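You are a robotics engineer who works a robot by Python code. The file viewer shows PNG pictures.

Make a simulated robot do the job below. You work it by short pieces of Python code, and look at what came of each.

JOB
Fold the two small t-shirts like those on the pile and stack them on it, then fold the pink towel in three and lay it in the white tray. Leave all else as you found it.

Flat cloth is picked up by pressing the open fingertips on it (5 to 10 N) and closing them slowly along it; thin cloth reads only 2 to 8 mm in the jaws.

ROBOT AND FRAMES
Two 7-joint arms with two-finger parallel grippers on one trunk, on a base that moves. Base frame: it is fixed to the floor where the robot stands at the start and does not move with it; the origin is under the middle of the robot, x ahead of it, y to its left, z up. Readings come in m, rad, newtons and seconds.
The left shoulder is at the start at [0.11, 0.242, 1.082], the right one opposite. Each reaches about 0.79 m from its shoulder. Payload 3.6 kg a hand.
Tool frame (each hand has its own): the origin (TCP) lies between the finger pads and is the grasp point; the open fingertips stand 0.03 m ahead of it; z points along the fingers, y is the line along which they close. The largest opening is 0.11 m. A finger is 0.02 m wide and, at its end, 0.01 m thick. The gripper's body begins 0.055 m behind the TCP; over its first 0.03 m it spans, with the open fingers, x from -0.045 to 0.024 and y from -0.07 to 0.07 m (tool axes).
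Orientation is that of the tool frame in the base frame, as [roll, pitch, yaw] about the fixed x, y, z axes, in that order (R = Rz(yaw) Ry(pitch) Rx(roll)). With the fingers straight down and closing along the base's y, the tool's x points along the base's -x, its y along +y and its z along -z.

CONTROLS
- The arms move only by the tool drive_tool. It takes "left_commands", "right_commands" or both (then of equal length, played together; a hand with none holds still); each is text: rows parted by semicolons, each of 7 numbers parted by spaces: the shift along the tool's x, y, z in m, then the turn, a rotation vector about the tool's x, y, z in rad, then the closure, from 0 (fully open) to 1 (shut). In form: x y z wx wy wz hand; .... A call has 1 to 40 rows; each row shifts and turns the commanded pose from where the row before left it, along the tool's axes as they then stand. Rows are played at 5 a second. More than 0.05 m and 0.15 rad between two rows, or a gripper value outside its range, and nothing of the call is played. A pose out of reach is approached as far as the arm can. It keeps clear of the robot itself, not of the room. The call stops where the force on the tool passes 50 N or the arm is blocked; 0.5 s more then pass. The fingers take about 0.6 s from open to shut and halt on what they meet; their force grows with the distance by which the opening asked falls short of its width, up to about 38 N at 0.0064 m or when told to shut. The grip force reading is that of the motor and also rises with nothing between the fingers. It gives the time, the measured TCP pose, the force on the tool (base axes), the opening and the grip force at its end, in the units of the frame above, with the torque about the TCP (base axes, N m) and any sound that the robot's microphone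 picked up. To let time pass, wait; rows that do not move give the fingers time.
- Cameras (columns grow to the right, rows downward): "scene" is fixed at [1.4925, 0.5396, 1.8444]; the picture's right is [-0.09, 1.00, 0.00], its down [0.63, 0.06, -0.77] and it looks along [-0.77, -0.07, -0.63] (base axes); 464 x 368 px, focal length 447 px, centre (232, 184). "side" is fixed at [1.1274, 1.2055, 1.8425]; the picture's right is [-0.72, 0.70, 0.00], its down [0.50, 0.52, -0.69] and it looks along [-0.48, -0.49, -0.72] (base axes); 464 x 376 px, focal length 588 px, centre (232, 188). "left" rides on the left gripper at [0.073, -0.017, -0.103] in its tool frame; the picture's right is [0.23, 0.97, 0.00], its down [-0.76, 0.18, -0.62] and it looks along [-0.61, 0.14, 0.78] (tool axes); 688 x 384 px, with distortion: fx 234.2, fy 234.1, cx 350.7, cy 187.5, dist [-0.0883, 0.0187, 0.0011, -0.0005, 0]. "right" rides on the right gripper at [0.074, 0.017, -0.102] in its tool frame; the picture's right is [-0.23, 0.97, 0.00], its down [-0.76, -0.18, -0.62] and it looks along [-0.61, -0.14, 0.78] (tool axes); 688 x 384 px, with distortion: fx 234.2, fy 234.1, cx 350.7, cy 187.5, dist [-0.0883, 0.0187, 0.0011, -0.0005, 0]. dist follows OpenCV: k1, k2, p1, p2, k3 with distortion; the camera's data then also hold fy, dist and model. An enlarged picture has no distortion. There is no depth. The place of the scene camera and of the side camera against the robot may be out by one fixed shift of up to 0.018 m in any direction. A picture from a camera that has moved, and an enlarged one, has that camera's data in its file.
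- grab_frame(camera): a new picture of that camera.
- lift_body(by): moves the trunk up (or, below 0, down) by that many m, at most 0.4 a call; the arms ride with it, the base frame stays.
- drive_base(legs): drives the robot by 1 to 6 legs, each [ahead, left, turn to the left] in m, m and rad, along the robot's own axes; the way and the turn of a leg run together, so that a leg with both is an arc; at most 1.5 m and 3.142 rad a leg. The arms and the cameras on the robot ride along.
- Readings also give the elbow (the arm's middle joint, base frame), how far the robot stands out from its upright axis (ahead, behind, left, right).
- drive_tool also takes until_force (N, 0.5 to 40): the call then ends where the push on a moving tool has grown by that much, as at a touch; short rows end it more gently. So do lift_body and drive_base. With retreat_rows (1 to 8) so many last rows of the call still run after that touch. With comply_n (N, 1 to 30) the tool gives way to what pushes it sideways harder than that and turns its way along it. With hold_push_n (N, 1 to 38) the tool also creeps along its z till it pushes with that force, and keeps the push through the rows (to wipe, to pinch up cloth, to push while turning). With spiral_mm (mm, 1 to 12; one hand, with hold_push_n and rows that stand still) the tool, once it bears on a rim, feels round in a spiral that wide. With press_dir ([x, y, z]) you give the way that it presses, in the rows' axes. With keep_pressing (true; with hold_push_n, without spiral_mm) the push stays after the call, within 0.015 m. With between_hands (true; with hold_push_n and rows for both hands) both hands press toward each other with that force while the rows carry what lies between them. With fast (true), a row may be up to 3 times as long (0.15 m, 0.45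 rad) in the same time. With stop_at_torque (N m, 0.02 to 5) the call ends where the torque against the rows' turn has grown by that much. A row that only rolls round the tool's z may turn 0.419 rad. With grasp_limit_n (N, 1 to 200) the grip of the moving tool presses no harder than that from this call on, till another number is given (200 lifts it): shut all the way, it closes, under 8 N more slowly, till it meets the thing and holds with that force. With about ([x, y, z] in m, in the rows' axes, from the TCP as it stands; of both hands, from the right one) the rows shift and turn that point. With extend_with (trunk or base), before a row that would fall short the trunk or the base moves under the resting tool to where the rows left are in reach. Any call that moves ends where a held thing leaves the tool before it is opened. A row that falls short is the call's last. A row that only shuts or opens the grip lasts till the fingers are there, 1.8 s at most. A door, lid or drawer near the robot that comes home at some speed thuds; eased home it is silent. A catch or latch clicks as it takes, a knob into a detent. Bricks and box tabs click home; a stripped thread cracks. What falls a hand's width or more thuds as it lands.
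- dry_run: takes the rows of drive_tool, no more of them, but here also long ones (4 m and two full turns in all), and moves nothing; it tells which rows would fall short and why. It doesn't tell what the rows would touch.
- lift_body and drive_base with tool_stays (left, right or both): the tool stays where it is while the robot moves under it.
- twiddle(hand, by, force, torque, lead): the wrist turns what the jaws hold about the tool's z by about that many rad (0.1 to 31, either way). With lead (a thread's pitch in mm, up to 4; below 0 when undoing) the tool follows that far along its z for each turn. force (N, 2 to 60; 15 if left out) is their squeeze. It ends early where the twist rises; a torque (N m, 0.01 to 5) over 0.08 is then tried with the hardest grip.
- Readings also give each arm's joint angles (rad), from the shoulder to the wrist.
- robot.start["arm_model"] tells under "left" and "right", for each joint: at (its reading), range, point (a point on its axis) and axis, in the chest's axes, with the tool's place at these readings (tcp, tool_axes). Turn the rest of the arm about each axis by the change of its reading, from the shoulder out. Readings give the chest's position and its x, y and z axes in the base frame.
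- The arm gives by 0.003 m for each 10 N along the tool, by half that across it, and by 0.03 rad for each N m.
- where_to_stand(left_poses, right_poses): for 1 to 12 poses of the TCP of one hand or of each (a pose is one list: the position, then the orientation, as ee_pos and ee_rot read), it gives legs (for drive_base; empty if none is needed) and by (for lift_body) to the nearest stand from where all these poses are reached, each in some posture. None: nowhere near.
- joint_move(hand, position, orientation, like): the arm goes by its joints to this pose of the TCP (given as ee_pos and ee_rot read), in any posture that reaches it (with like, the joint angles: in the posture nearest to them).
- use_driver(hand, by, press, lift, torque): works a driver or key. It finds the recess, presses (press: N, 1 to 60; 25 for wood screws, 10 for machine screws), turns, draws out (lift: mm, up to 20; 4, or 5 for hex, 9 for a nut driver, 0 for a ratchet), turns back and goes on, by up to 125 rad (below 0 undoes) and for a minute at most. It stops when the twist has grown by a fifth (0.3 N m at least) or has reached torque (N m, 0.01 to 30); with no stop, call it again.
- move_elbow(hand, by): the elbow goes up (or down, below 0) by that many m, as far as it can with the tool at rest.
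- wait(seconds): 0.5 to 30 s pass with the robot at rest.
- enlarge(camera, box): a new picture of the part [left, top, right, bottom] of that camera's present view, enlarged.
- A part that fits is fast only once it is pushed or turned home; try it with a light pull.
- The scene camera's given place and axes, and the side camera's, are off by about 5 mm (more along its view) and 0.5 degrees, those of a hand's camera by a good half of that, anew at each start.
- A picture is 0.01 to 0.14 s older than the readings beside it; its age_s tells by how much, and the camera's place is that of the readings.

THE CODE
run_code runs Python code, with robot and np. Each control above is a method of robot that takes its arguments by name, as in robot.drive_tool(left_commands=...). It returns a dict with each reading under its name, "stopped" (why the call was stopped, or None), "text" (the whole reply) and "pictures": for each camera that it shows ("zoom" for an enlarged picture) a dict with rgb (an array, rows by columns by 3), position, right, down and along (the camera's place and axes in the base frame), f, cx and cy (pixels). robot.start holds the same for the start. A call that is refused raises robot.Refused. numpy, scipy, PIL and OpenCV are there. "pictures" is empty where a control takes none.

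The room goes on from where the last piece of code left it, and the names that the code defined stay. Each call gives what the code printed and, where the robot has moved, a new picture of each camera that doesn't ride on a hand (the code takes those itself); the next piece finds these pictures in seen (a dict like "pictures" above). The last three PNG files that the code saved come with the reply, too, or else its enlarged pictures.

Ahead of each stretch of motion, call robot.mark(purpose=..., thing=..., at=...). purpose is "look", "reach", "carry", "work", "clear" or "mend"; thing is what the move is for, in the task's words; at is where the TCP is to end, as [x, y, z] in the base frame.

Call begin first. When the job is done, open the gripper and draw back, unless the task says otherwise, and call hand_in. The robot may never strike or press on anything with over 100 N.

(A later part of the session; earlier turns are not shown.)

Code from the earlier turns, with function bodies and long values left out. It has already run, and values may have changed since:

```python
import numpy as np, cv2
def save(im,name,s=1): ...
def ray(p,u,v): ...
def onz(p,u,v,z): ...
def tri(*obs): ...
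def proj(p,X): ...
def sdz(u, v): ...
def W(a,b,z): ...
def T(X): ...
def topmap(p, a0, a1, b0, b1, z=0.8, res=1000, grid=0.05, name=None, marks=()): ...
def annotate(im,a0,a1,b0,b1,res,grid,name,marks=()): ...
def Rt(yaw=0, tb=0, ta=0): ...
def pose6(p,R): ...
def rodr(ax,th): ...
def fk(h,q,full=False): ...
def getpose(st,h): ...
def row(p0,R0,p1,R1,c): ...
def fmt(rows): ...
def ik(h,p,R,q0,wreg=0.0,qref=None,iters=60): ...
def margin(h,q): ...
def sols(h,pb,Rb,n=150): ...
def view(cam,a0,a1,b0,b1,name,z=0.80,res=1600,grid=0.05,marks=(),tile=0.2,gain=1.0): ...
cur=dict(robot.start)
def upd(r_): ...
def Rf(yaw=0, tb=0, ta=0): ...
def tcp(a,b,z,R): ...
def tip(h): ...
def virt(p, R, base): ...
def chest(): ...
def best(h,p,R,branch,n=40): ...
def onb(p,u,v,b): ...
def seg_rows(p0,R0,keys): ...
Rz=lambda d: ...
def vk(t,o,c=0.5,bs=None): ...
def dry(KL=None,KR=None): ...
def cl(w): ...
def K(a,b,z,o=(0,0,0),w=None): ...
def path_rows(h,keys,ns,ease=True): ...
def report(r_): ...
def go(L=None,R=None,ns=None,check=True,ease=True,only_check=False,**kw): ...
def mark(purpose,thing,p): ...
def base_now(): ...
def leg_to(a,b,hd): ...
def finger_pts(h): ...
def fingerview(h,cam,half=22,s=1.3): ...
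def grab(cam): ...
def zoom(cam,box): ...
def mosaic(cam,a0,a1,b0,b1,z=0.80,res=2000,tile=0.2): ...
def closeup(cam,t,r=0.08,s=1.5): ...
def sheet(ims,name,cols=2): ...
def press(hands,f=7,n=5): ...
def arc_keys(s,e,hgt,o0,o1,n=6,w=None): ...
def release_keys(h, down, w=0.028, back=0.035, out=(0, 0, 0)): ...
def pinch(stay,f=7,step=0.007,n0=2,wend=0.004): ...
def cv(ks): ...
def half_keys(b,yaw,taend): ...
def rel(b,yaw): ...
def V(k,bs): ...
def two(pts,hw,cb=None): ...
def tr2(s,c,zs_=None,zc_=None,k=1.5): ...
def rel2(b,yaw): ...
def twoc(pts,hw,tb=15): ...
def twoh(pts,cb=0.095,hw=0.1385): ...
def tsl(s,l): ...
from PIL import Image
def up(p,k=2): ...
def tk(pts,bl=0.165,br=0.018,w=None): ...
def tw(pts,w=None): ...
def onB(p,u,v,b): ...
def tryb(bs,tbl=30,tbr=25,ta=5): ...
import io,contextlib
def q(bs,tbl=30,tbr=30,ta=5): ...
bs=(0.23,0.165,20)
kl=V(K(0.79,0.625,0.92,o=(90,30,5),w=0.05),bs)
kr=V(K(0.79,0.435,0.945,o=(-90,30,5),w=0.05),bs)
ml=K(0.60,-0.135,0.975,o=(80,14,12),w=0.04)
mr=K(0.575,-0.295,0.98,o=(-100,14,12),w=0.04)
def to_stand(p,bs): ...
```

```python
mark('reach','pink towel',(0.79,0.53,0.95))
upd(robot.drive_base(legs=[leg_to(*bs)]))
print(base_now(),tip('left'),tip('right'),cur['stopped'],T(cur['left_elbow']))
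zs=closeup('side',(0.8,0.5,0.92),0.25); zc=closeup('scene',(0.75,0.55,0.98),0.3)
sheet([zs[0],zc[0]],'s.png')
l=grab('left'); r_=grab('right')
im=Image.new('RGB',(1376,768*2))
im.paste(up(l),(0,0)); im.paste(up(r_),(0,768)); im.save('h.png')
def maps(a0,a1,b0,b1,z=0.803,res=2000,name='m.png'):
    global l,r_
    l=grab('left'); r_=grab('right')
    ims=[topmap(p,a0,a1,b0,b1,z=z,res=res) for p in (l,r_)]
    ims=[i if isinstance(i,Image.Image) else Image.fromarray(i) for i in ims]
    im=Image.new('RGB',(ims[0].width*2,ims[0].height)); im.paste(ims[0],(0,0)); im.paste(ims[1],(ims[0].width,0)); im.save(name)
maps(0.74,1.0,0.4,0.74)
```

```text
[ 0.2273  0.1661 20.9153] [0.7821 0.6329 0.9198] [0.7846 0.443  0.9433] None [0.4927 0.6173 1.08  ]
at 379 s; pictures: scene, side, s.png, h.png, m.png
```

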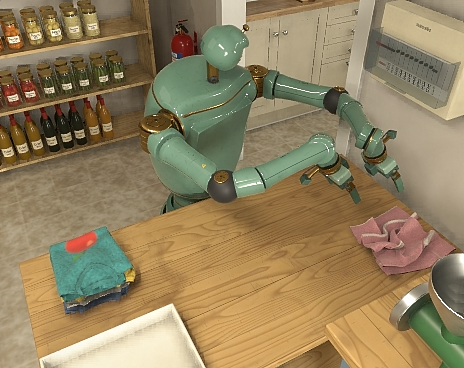

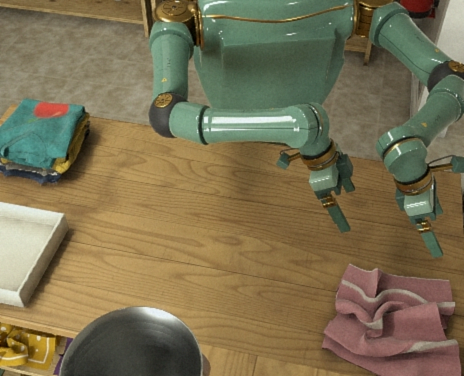

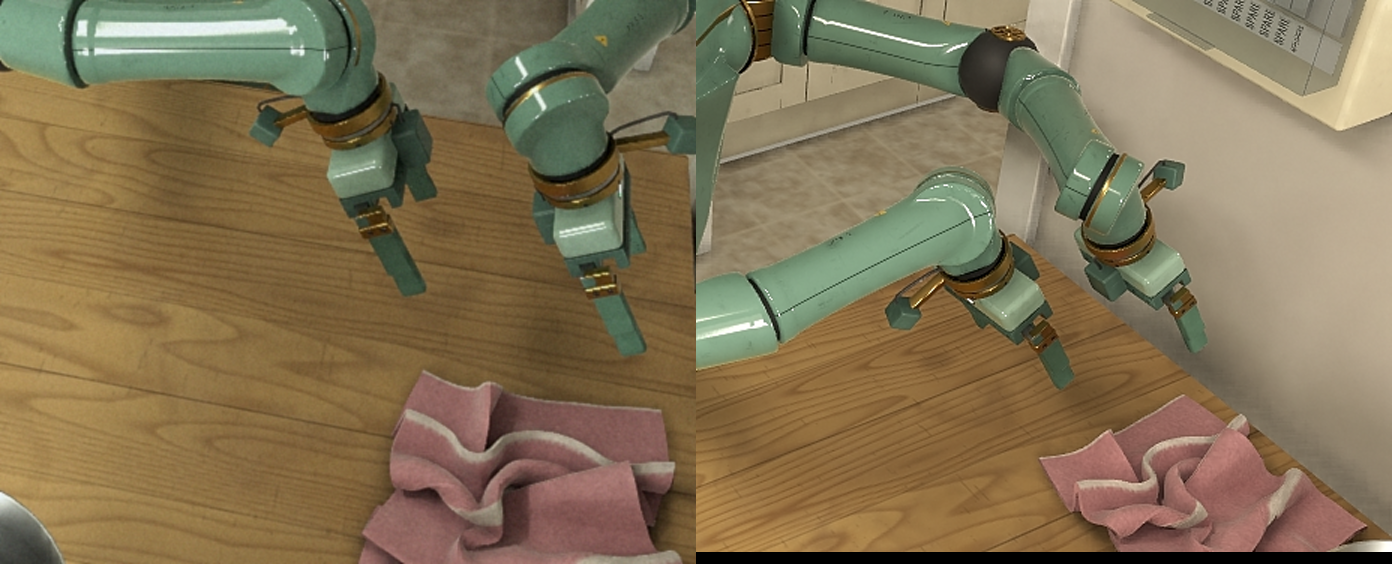

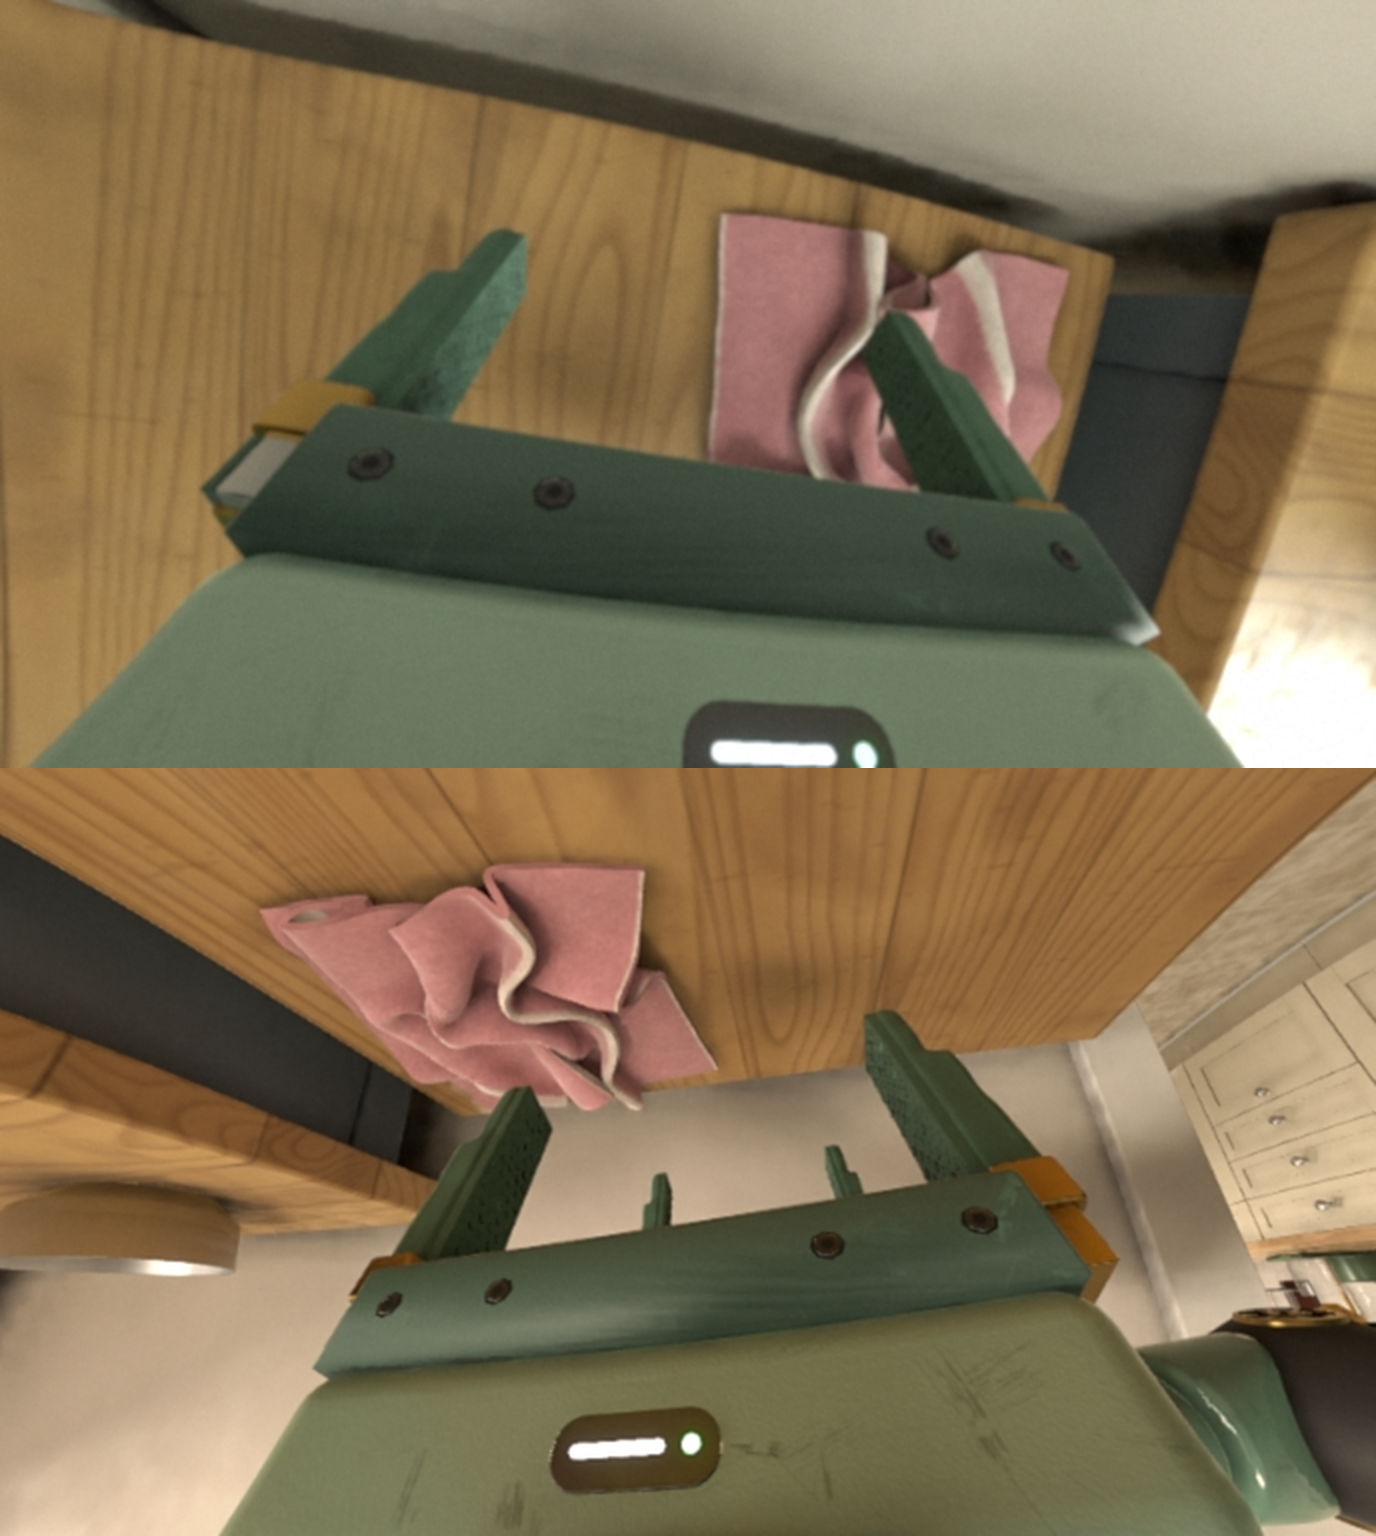

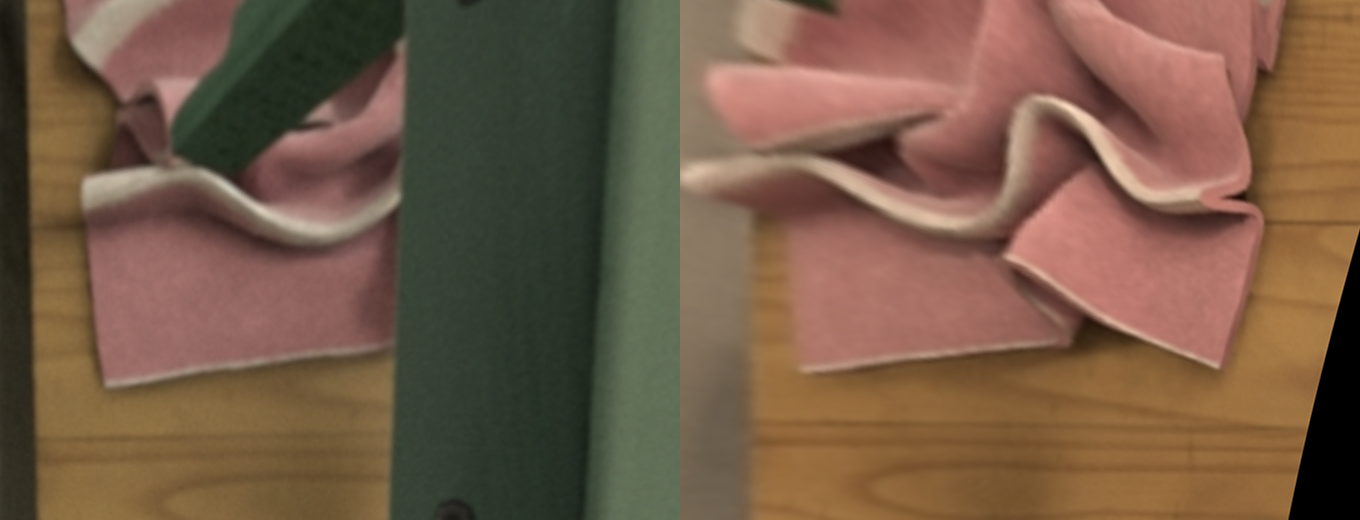

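```python
L=[K(0.807,0.66,0.85,o=(96,30,0),w=0.05),K(0.812,0.667,0.813,o=(97,30,-0.5),w=0.05)]
R=[K(0.817,0.482,0.86,o=(-103,30,10),w=0.05),K(0.825,0.489,0.813,o=(-105,30,11.5),w=0.05)]
for k in (L[1],R[1]): print('closing axis',(T(k[1][:,1])-T(np.zeros(3))).round(3))
mark('reach','pink towel',(0.818,0.563,0.835))
r=go(L=L,R=R,ns=[4,4])
print(T(cur['left_elbow']))
maps(0.74,0.94,0.4,0.74)
zs=closeup('side',(0.85,0.57,0.84),0.17); zc=closeup('scene',(0.85,0.57,0.84),0.17)
sheet([zs[0],zc[0]],'s.png')
```

```text
closing axis [0.993 0.108 0.053]
closing axis [-0.96   0.274 -0.055]
t=381.6 stopped: None
  left tip [0.8117 0.6669 0.8125] open 0.0500 grip 0.1 F [0.1 0.  0.7] q [ 1.64  0.14 -1.43  0.59  1.45 -1.88 -0.73]
  right tip [0.8245 0.4889 0.8124] open 0.0504 grip 0.0 F [-1.  -0.6 -0.1] q [ 1.5   0.01 -1.3   1.02 -2.4   1.25  2.82]
  > left joints allow a turn about the tool's z of: [2.269, -3.665]
  > right joints allow a turn about the tool's z of: [0.349, -5.934]
[0.5253 0.5518 1.034 ]
at 382 s; pictures: scene, side, m.png, s.png
```

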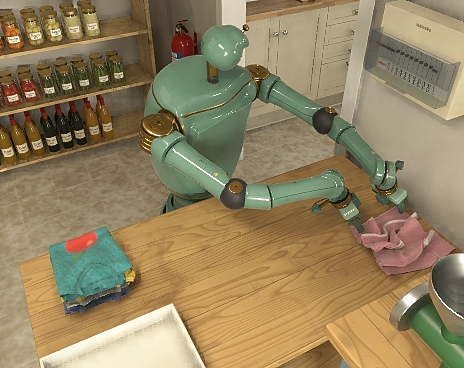

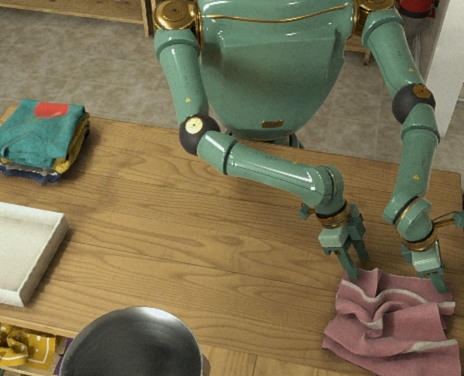

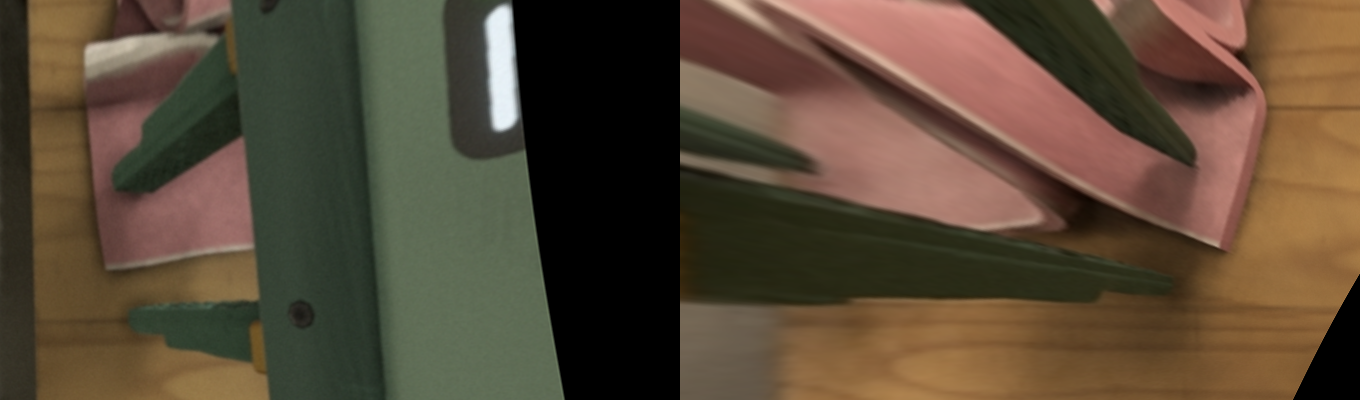

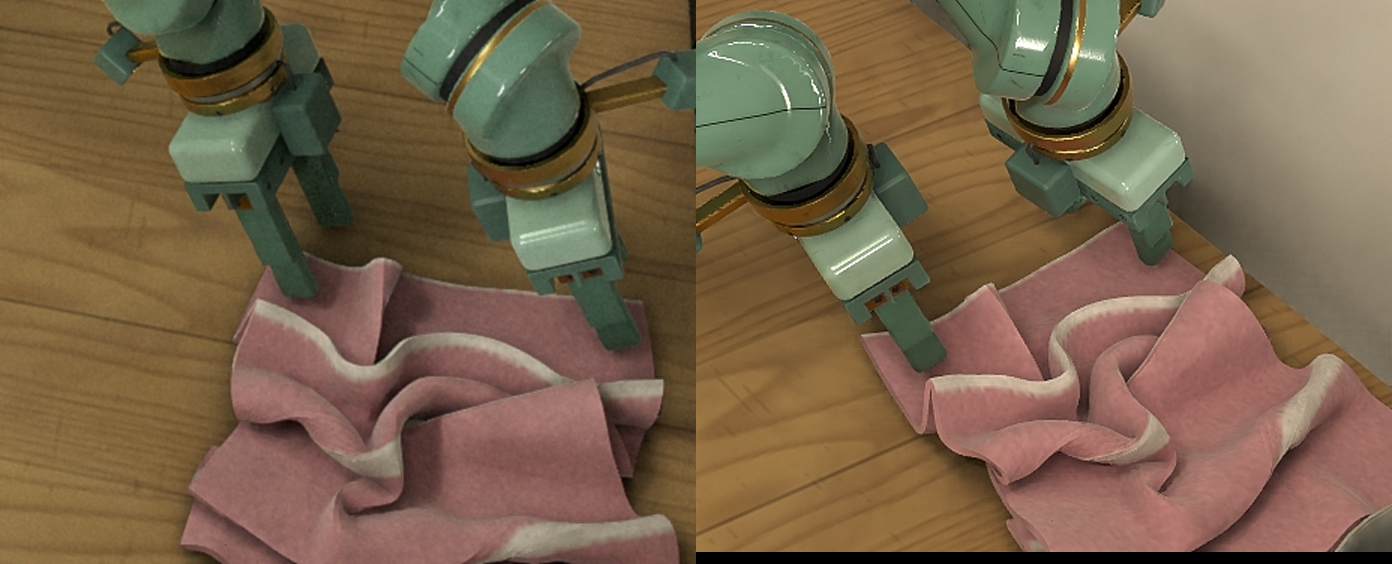

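```python
t=dry(cv([K(0.836,0.670,0.804,o=(97,30,-0.5),w=0.05)]),cv([K(0.848,0.484,0.804,o=(-105,30,11.5),w=0.05)]))
if 'every row' in t:
    r=pinch({'left':(0.993,0.11),'right':(0.96,-0.27)},n0=4)
    zs=closeup('side',(0.85,0.57,0.84),0.17); zc=closeup('scene',(0.85,0.57,0.84),0.17)
    sheet([zs[0],zc[0]],'s.png')
    def hands(name='h.png'):
        global l,r_
        l=grab('left'); r_=grab('right')
        im=Image.new('RGB',(1376,1000))
        im.paste(up(l).crop((0,0,1376,500)),(0,0)); im.paste(up(r_).crop((0,0,1376,500)),(0,500)); im.save(name)
    hands()
```

```text
left hand would fall short: row 1 (row 1: the arm is stretched; short by 0.013 m and 0.0 rad; the last pose is in reach with the trunk moved by -0.15 m; with extend_with the robot looks for a place from which the rows are in reach)
at 382 s; pictures: scene, side
```

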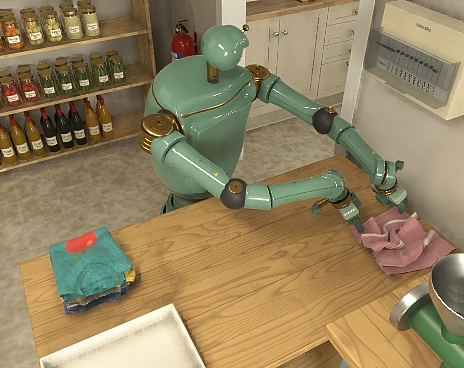

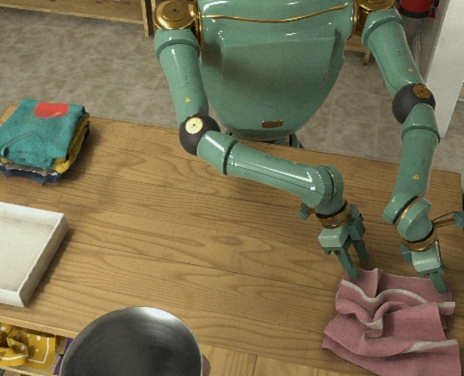

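```python
def hands(name='h.png'):
    global l,r_
    l=grab('left'); r_=grab('right')
    im=Image.new('RGB',(1376,1000))
    im.paste(up(l).crop((0,0,1376,500)),(0,0)); im.paste(up(r_).crop((0,0,1376,500)),(0,500)); im.save(name)
t=dry(cv([K(0.812,0.672,0.803,o=(97,30,-0.5),w=0.05)]),cv([K(0.848,0.484,0.804,o=(-105,30,11.5),w=0.05)]))
if 'every row' in t:
    r=pinch({'left':None,'right':(0.96,-0.27)},n0=4)
    zs=closeup('side',(0.85,0.57,0.84),0.17); zc=closeup('scene',(0.85,0.57,0.84),0.17)
    sheet([zs[0],zc[0]],'s.png')
    hands()
```

```text
every row is in reach
t=384.4 stopped: None
  left tip [0.812  0.6715 0.8082] open 0.0059 grip 7.4 F [1.9 0.2 7.7] q [ 1.63  0.13 -1.43  0.56  1.43 -1.84 -0.77]
  right tip [0.847  0.4878 0.8091] open 0.0056 grip 4.3 F [-3.1 -0.7  7. ] q [ 1.51 -0.02 -1.27  0.88 -2.34  1.21  2.71]
  > left joints allow a turn about the tool's z of: [2.094, -3.84]
  > right joints allow a turn about the tool's z of: [0.524, -5.76]
at 384 s; pictures: scene, side, s.png, h.png
```

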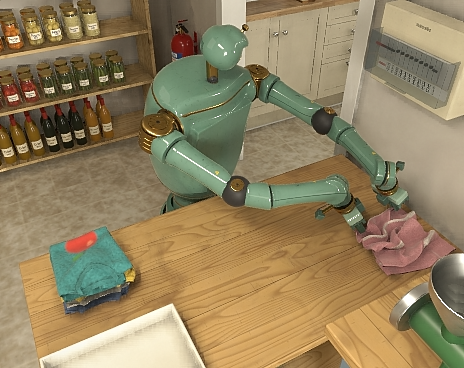

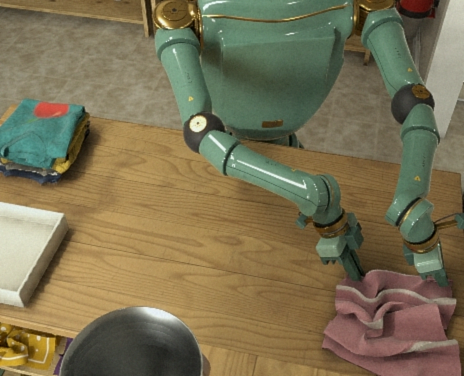

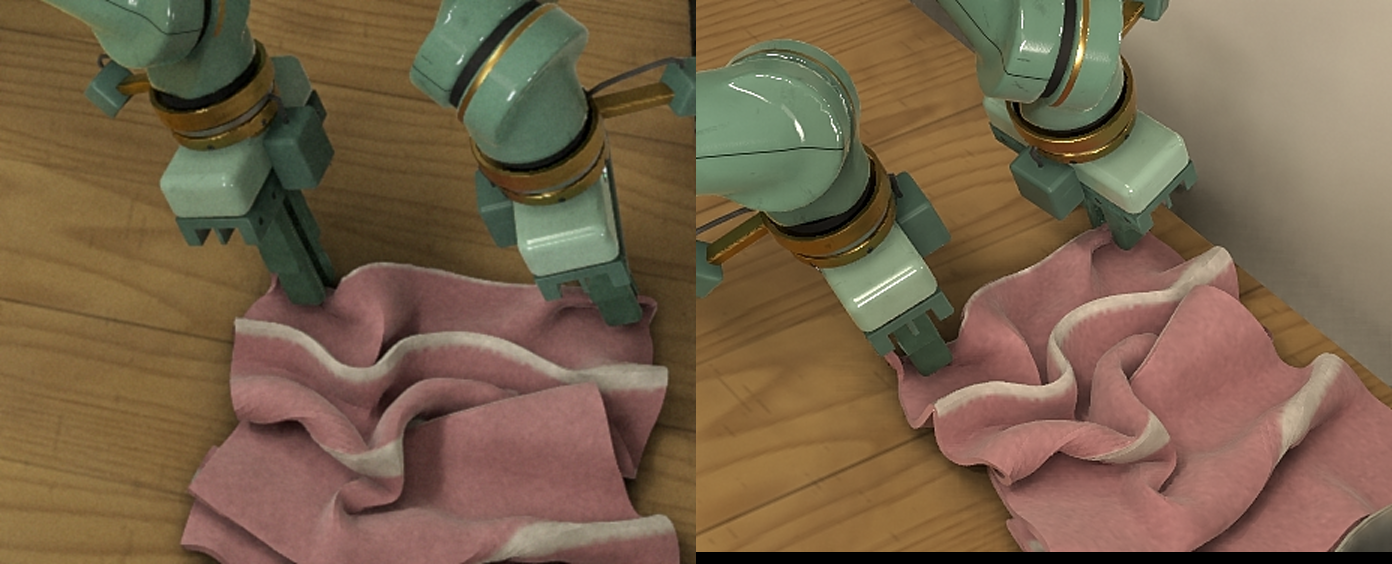

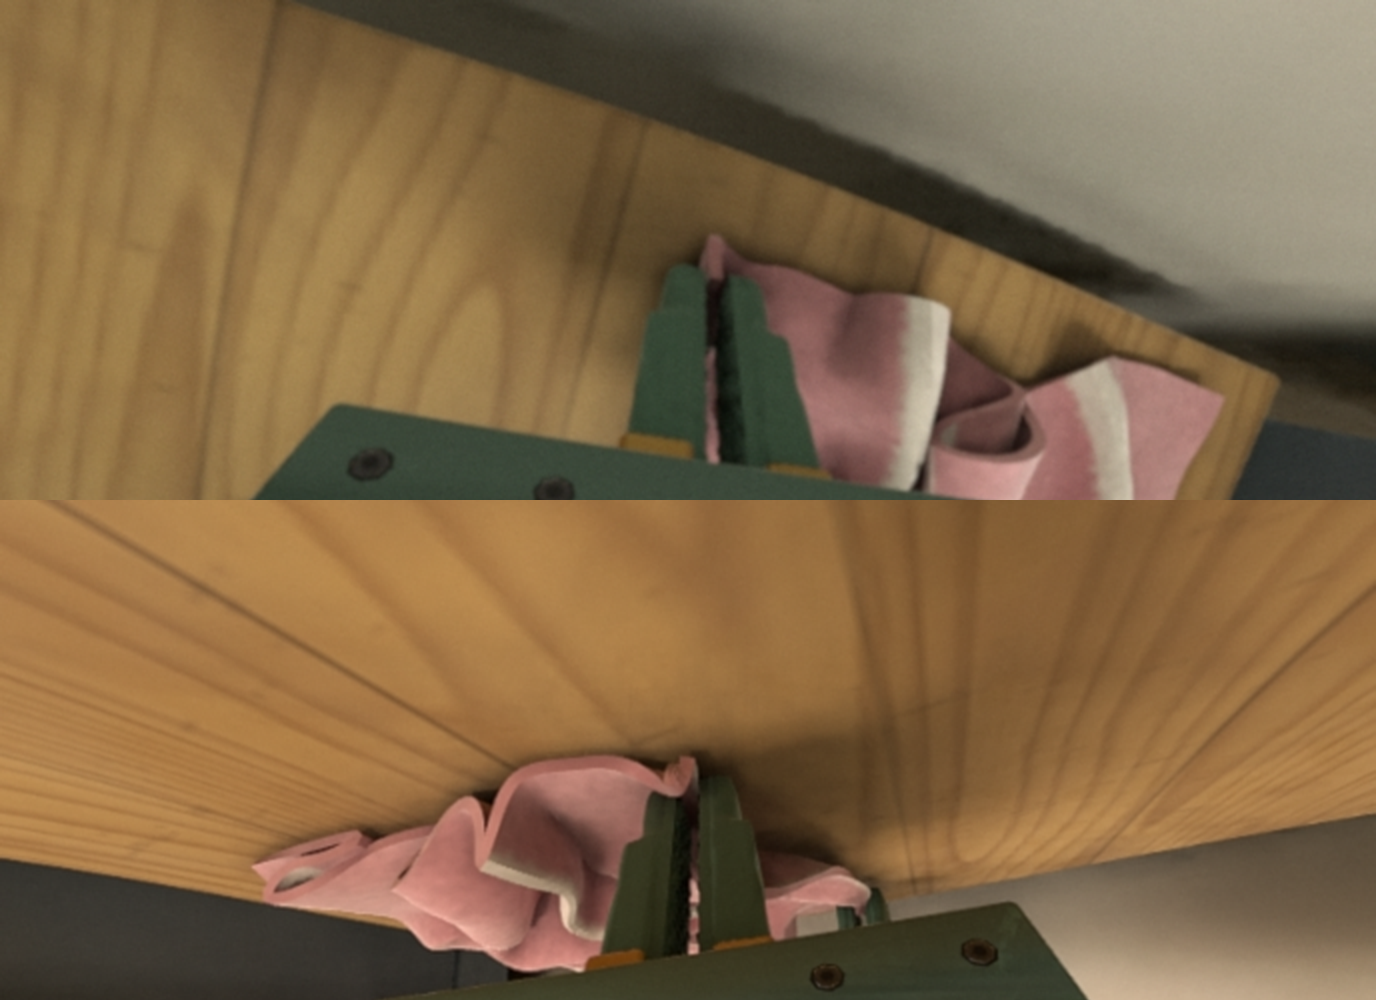

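```python
from scipy.spatial.transform import Rotation as SR
Av=W(1,0,0)-W(0,0,0); Bv=W(0,1,0)-W(0,0,0); Zv=np.array([0,0,1.])
def Rh(yaw,phi,hd=0,tb=30):
    return SR.from_rotvec(Zv*np.radians(hd)).as_matrix()@SR.from_rotvec(-Bv*np.radians(phi)).as_matrix()@Rf(yaw,tb,0)
def KR_(a,b,z,R,w=None): return (W(a,b,z)-0.03*R[:,2],R,w)
k0=K(0.8,0.1,0.9,o=(90,30,0),w=0.05); k1=KR_(0.8,0.1,0.9,Rh(90,0),0.05); print(np.abs(k0[0]-k1[0]).max(), (T(Rh(90,20)[:,2])-T(np.zeros(3))).round(3))
def tp(pts,w=None):
    L=[];R=[]
    for a,b,z,phi,hd,hw,tb in pts:
        da,db=-np.sin(np.radians(hd))*hw,np.cos(np.radians(hd))*hw
        L.append(KR_(a+da,b+db,z,Rh(90,phi,hd,tb),w)); R.append(KR_(a-da,b-db,z,Rh(-90,phi,hd,tb),w))
    return L,R
L,R=tp([(0.822,0.52,0.90,12,17,0.108,30),(0.825,0.449,0.96,20,21,0.116,30)])
L=[K(0.806,0.665,0.835,o=(98,30,1))]+L; R=[K(0.842,0.474,0.836,o=(-97,30,10))]+R
mark('carry','pink towel',(0.815,0.435,0.985))
r=go(L=L,R=R,ns=[3,5,5])
print(T(cur['left_elbow']))
zs=closeup('side',(0.88,0.5,0.88),0.22); zc=closeup('scene',(0.88,0.5,0.88),0.22)
sheet([zs[0],zc[0]],'s.png')
hands()
```

```text
0.0 [ 0.296  0.5   -0.814]
t=387.6 stopped: None
  left tip [0.7842 0.5578 0.9558] open 0.0028 grip 37.8 F [ 0.5 -0.8  0.3] q [ 1.88  0.23 -1.5   1.23  2.   -2.5   0.38]
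  right tip [0.8679 0.3408 0.9572] open 0.0032 grip 38.2 F [-1.6  0.8 -0.4] q [ 1.71  0.5  -1.23  1.4  -2.04  1.47  1.92]
  > left joints allow a turn about the tool's z of: [3.491, -3.142]
  > right joints allow a turn about the tool's z of: [1.396, -4.887]
[0.5166 0.5789 1.107 ]
at 388 s; pictures: scene, side, s.png, h.png
```

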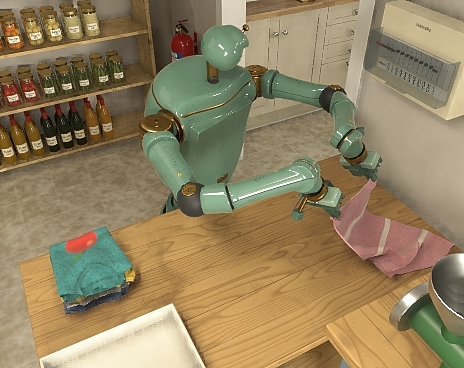

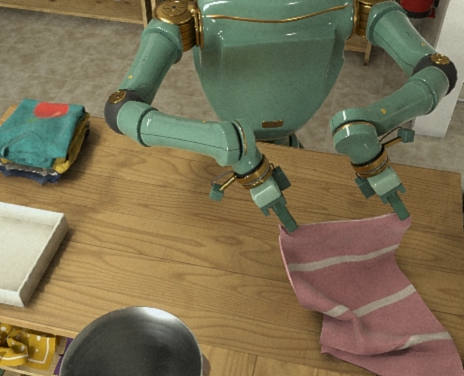

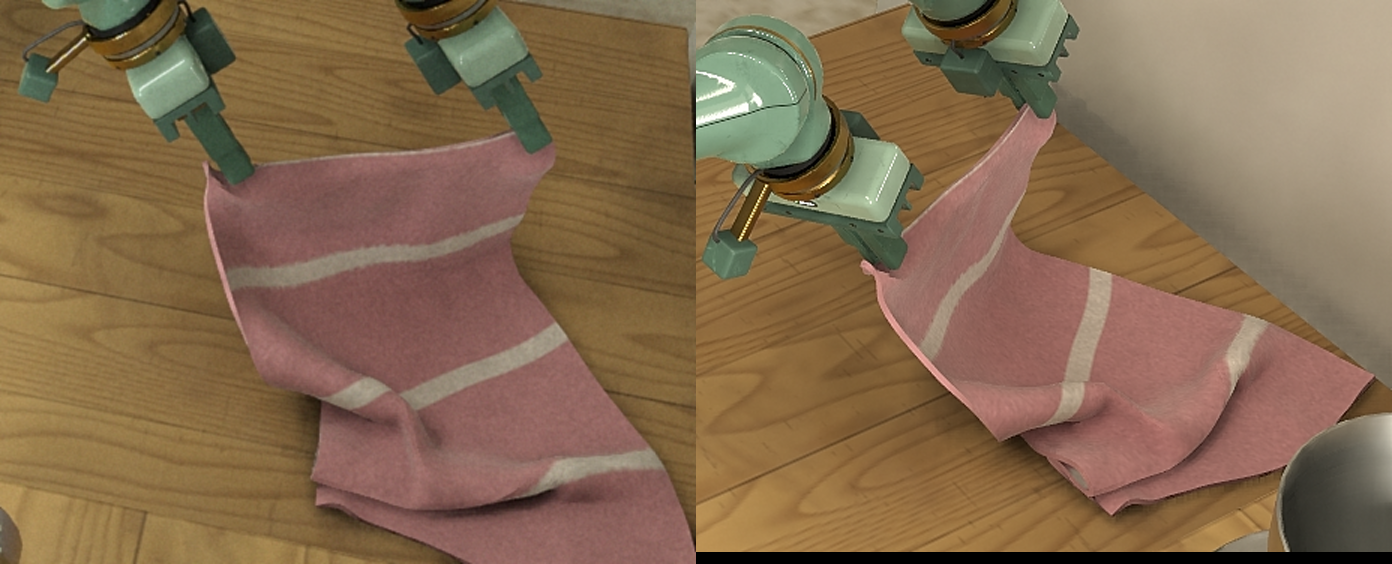

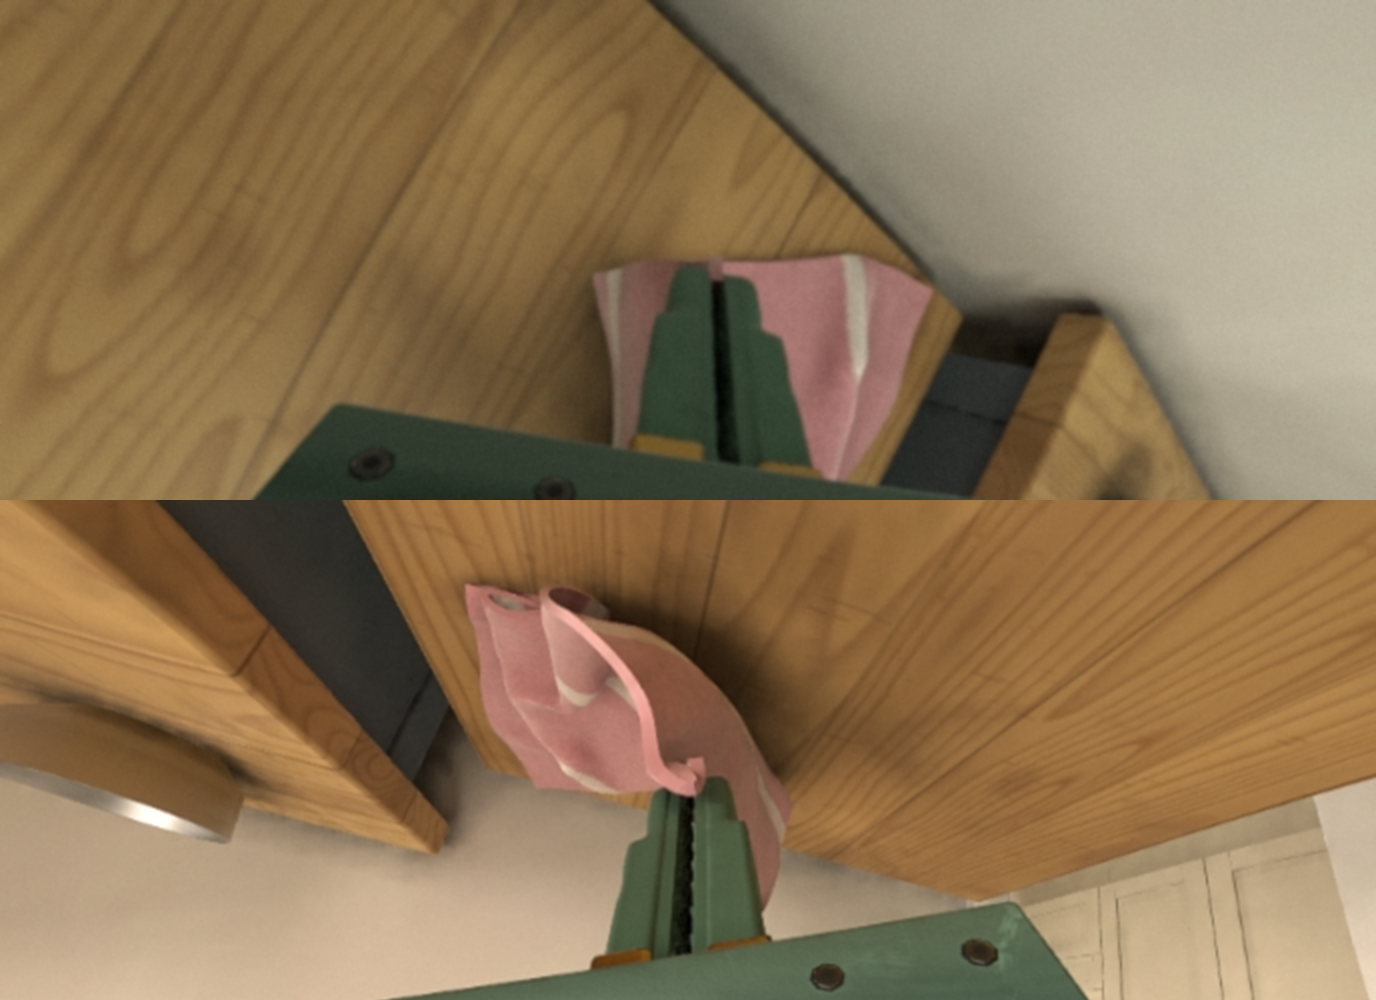

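```python
mark('carry','pink towel',(0.87,0.06,0.985))
upd(robot.drive_base(legs=[leg_to(0.22,0.02,0)]))
print(base_now(),tip('left'),tip('right'),cur['stopped'],T(cur['left_elbow']),cur['left_opening'],cur['right_opening'])
zs=closeup('side',(0.9,0.17,0.88),0.25); zc=closeup('scene',(0.9,0.17,0.88),0.25)
sheet([zs[0],zc[0]],'s.png')
```

```text
[ 0.2218  0.0186 -0.7998] [0.8812 0.1832 0.9555] [ 0.8792 -0.0489  0.9571] None [0.64   0.2986 1.1069] 0.0028 0.0032
at 390 s; pictures: scene, side, s.png
```

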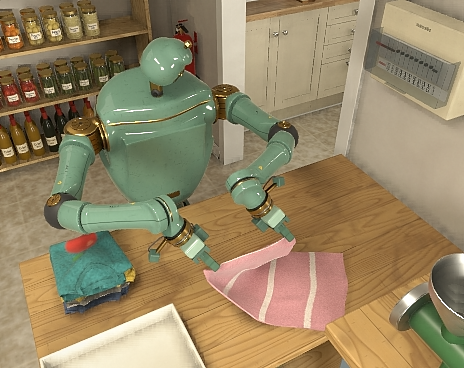

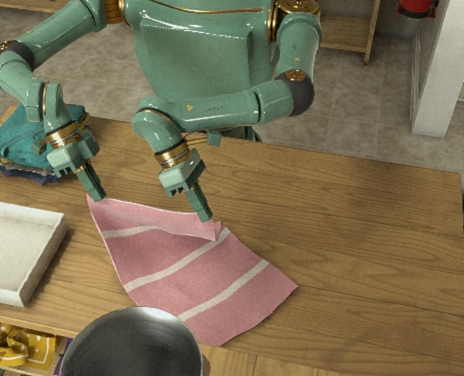

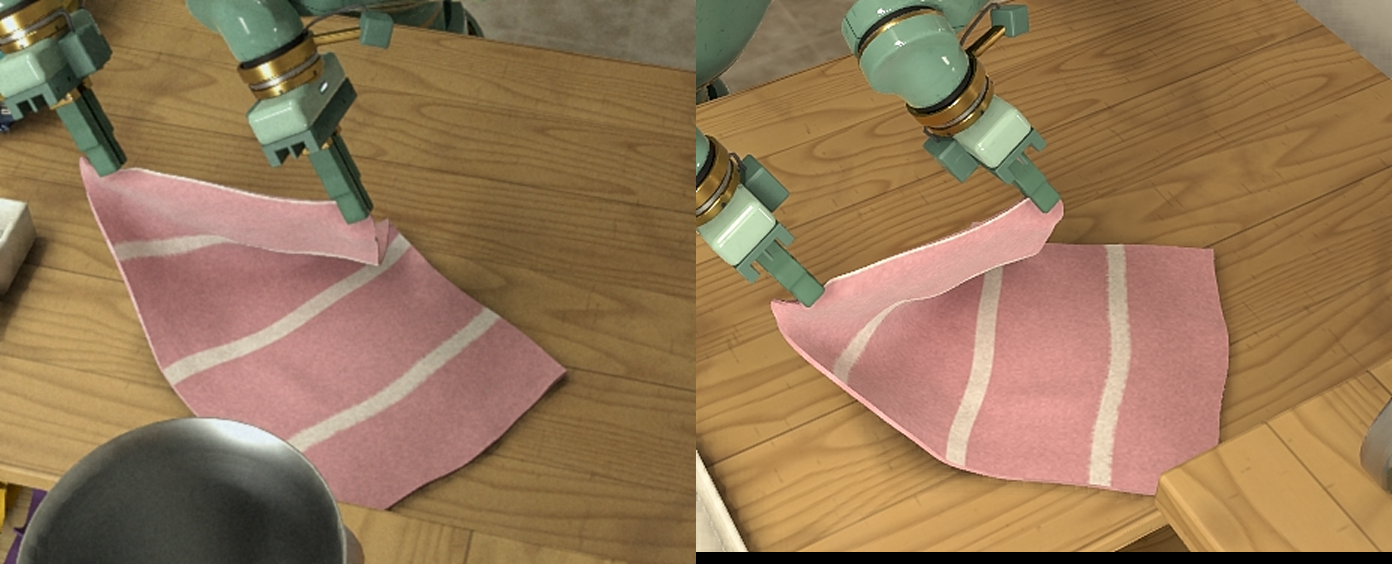

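```python
view('scene',0.7,1.2,-0.15,0.45,'map.png',z=0.803,res=2000)
for nm,s_,c_ in [('FL',(566,371),(1213-696,249)),('s3L',(491,313),(1116-696,245)),('s2R',(170,377),(956-696,462)),('s1R',(119,252),(841-696,373)),('NR',(82,157),(773-696,301))]:
    print(nm,tr2(s_,c_,zs,zc))
```

```text
FL (array([0.9009, 0.3718, 0.8116]), [0.0016, 0.0016])
s3L (array([0.8508, 0.2934, 0.8094]), [0.0013, 0.0013])
s2R (array([0.992 , 0.027 , 0.8195]), [0.0011, 0.0011])
s1R (array([ 0.915 , -0.0399,  0.8881]), [0.0026, 0.0026])
NR (array([ 0.8736, -0.0796,  0.9594]), [0.0012, 0.0012])
at 391 s; pictures: map.png
```

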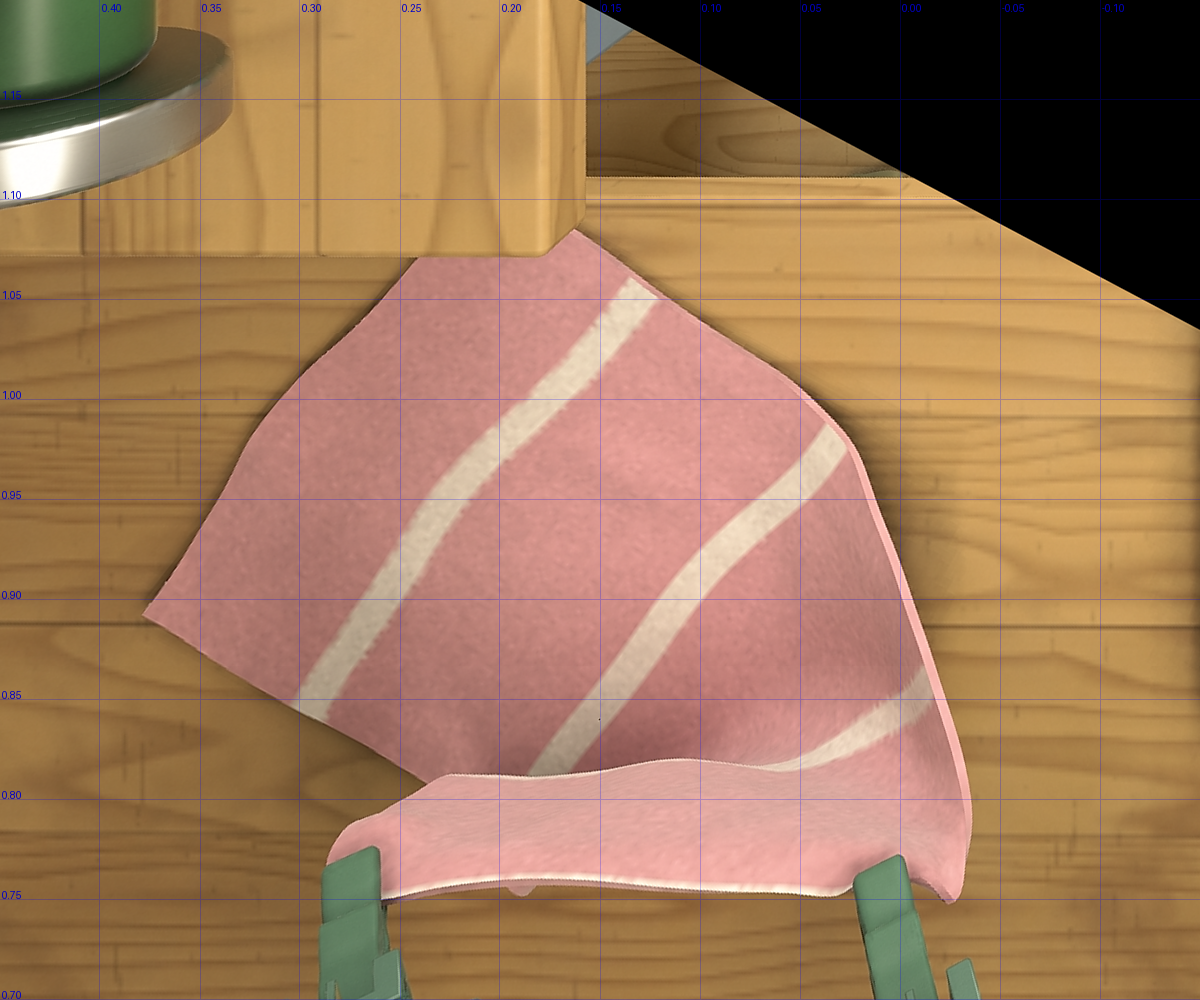

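```python
hw=0.1163
L,R=tp([(0.862,0.067,1.05,27,0,hw,30),(0.85,0.067,1.16,36,0,hw,30),(0.85,0.067,1.258,44,0,hw,30)])
mark('work','pink towel',(0.83,0.052,1.277))
r=go(L=L,R=R,ns=[5,5,6])
zs=closeup('side',(0.88,0.08,1.0),0.3); zc=closeup('scene',(0.88,0.08,1.0),0.3)
sheet([zs[0],zc[0]],'s.png')
view('scene',0.7,1.1,-0.15,0.35,'map.png',z=0.803,res=2000)
```

```text
t=394.3 stopped: None
  left tip [0.8499 0.1816 1.2587] open 0.0028 grip 38.2 F [-0.2 -1.8 -0.4] q [ 2.53  0.21 -1.63  1.18  2.21 -2.48  0.34]
  right tip [ 0.8499 -0.051   1.2579] open 0.0031 grip 38.0 F [-1.4  2.1 -0.4] q [ 2.22  0.46 -1.12  1.36 -2.08  1.65  1.85]
  > left joints allow a turn about the tool's z of: [3.491, -3.142]
  > right joints allow a turn about the tool's z of: [1.222, -4.887]
at 395 s; pictures: scene, side, s.png, map.png
```

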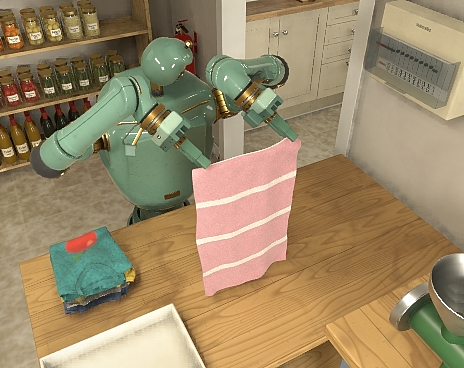

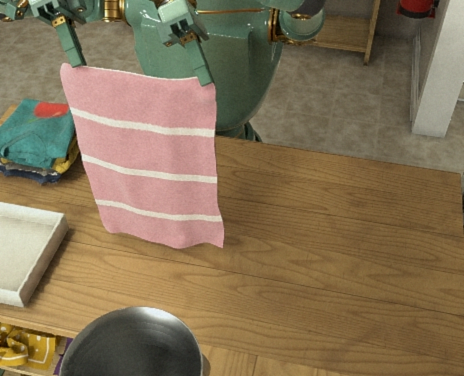

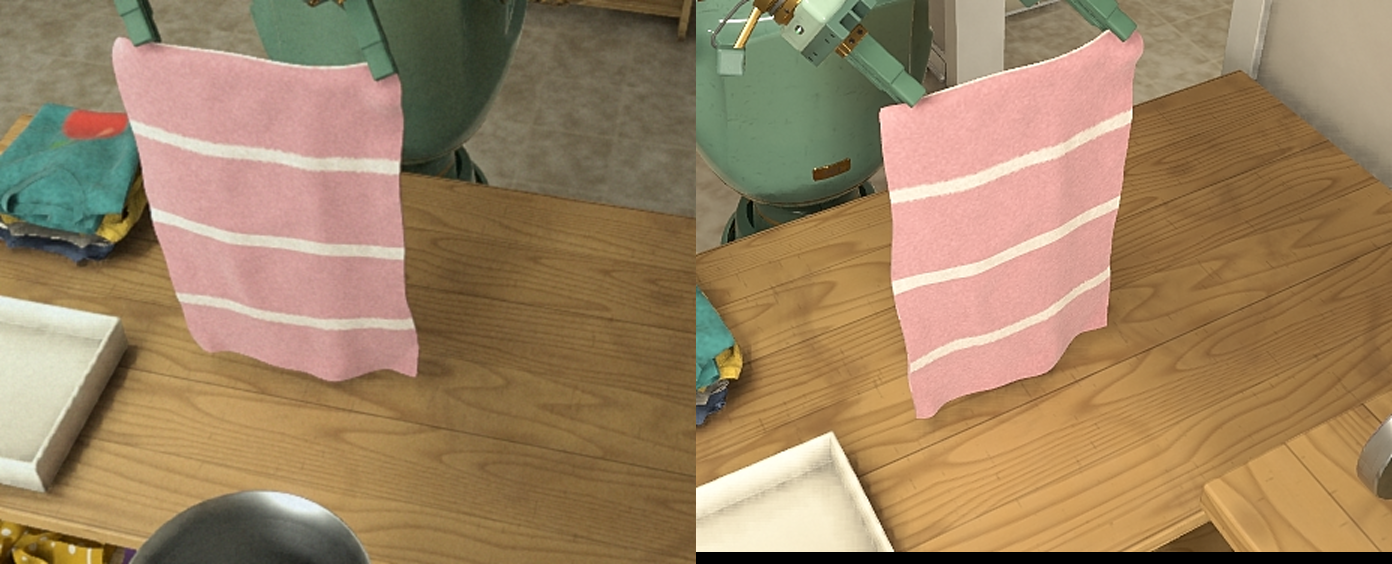

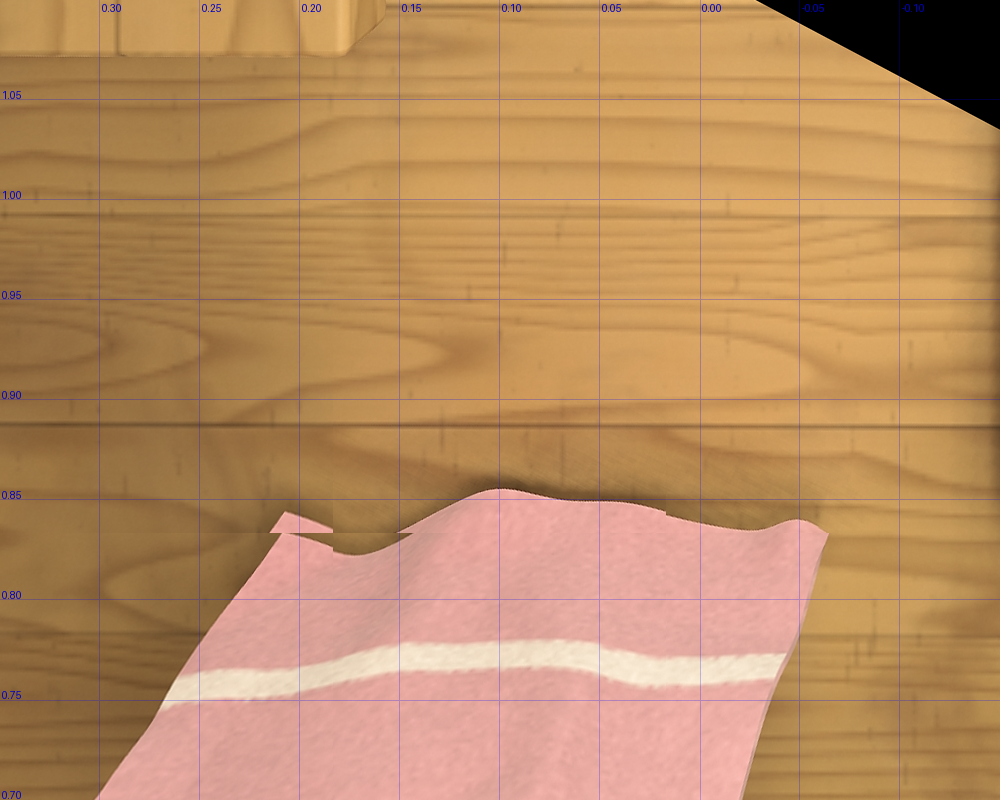

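```python
for nm,s_,c_ in [('FR',(205,350),(922-696,418)),('FL',(416,376),(1106-696,325)),('s3R',(177,298),(911-696,369)),('s3L',(412,324),(1109-696,271)),('s2R',(152,214),(894-696,288)),('s2L',(404,254),(1119-696,202)),('s1R',(132,128),(890-696,198)),('s1L',(401,167),(1131-696,115)),('NR',(117,40),(882-696,109))]:
    print(nm,tr2(s_,c_,zs,zc))
zs=closeup('side',(0.86,0.07,0.84),0.2); zc=closeup('scene',(0.86,0.07,0.84),0.2)
sheet([zs[0],zc[0]],'s.png')
hands()
```

```text
FR (array([ 0.8568, -0.062 ,  0.8188]), [0.0023, 0.0023])
FL (array([0.8437, 0.1974, 0.8259]), [0.0019, 0.0019])
s3R (array([ 0.8661, -0.0754,  0.9216]), [0.0006, 0.0006])
s3L (array([0.8432, 0.1941, 0.9203]), [0.0002, 0.0002])
s2R (array([ 0.8576, -0.085 ,  1.0441]), [0.0001, 0.0001])
s2L (array([0.8531, 0.1896, 1.0405]), [0.0002, 0.0002])
s1R (array([ 0.8574, -0.0823,  1.163 ]), [0.0016, 0.0016])
s1L (array([0.8567, 0.1901, 1.1631]), [0.0008, 0.0008])
NR (array([ 0.8483, -0.0804,  1.2607]), [0.0022, 0.0022])
at 398 s; pictures: s.png, h.png
```

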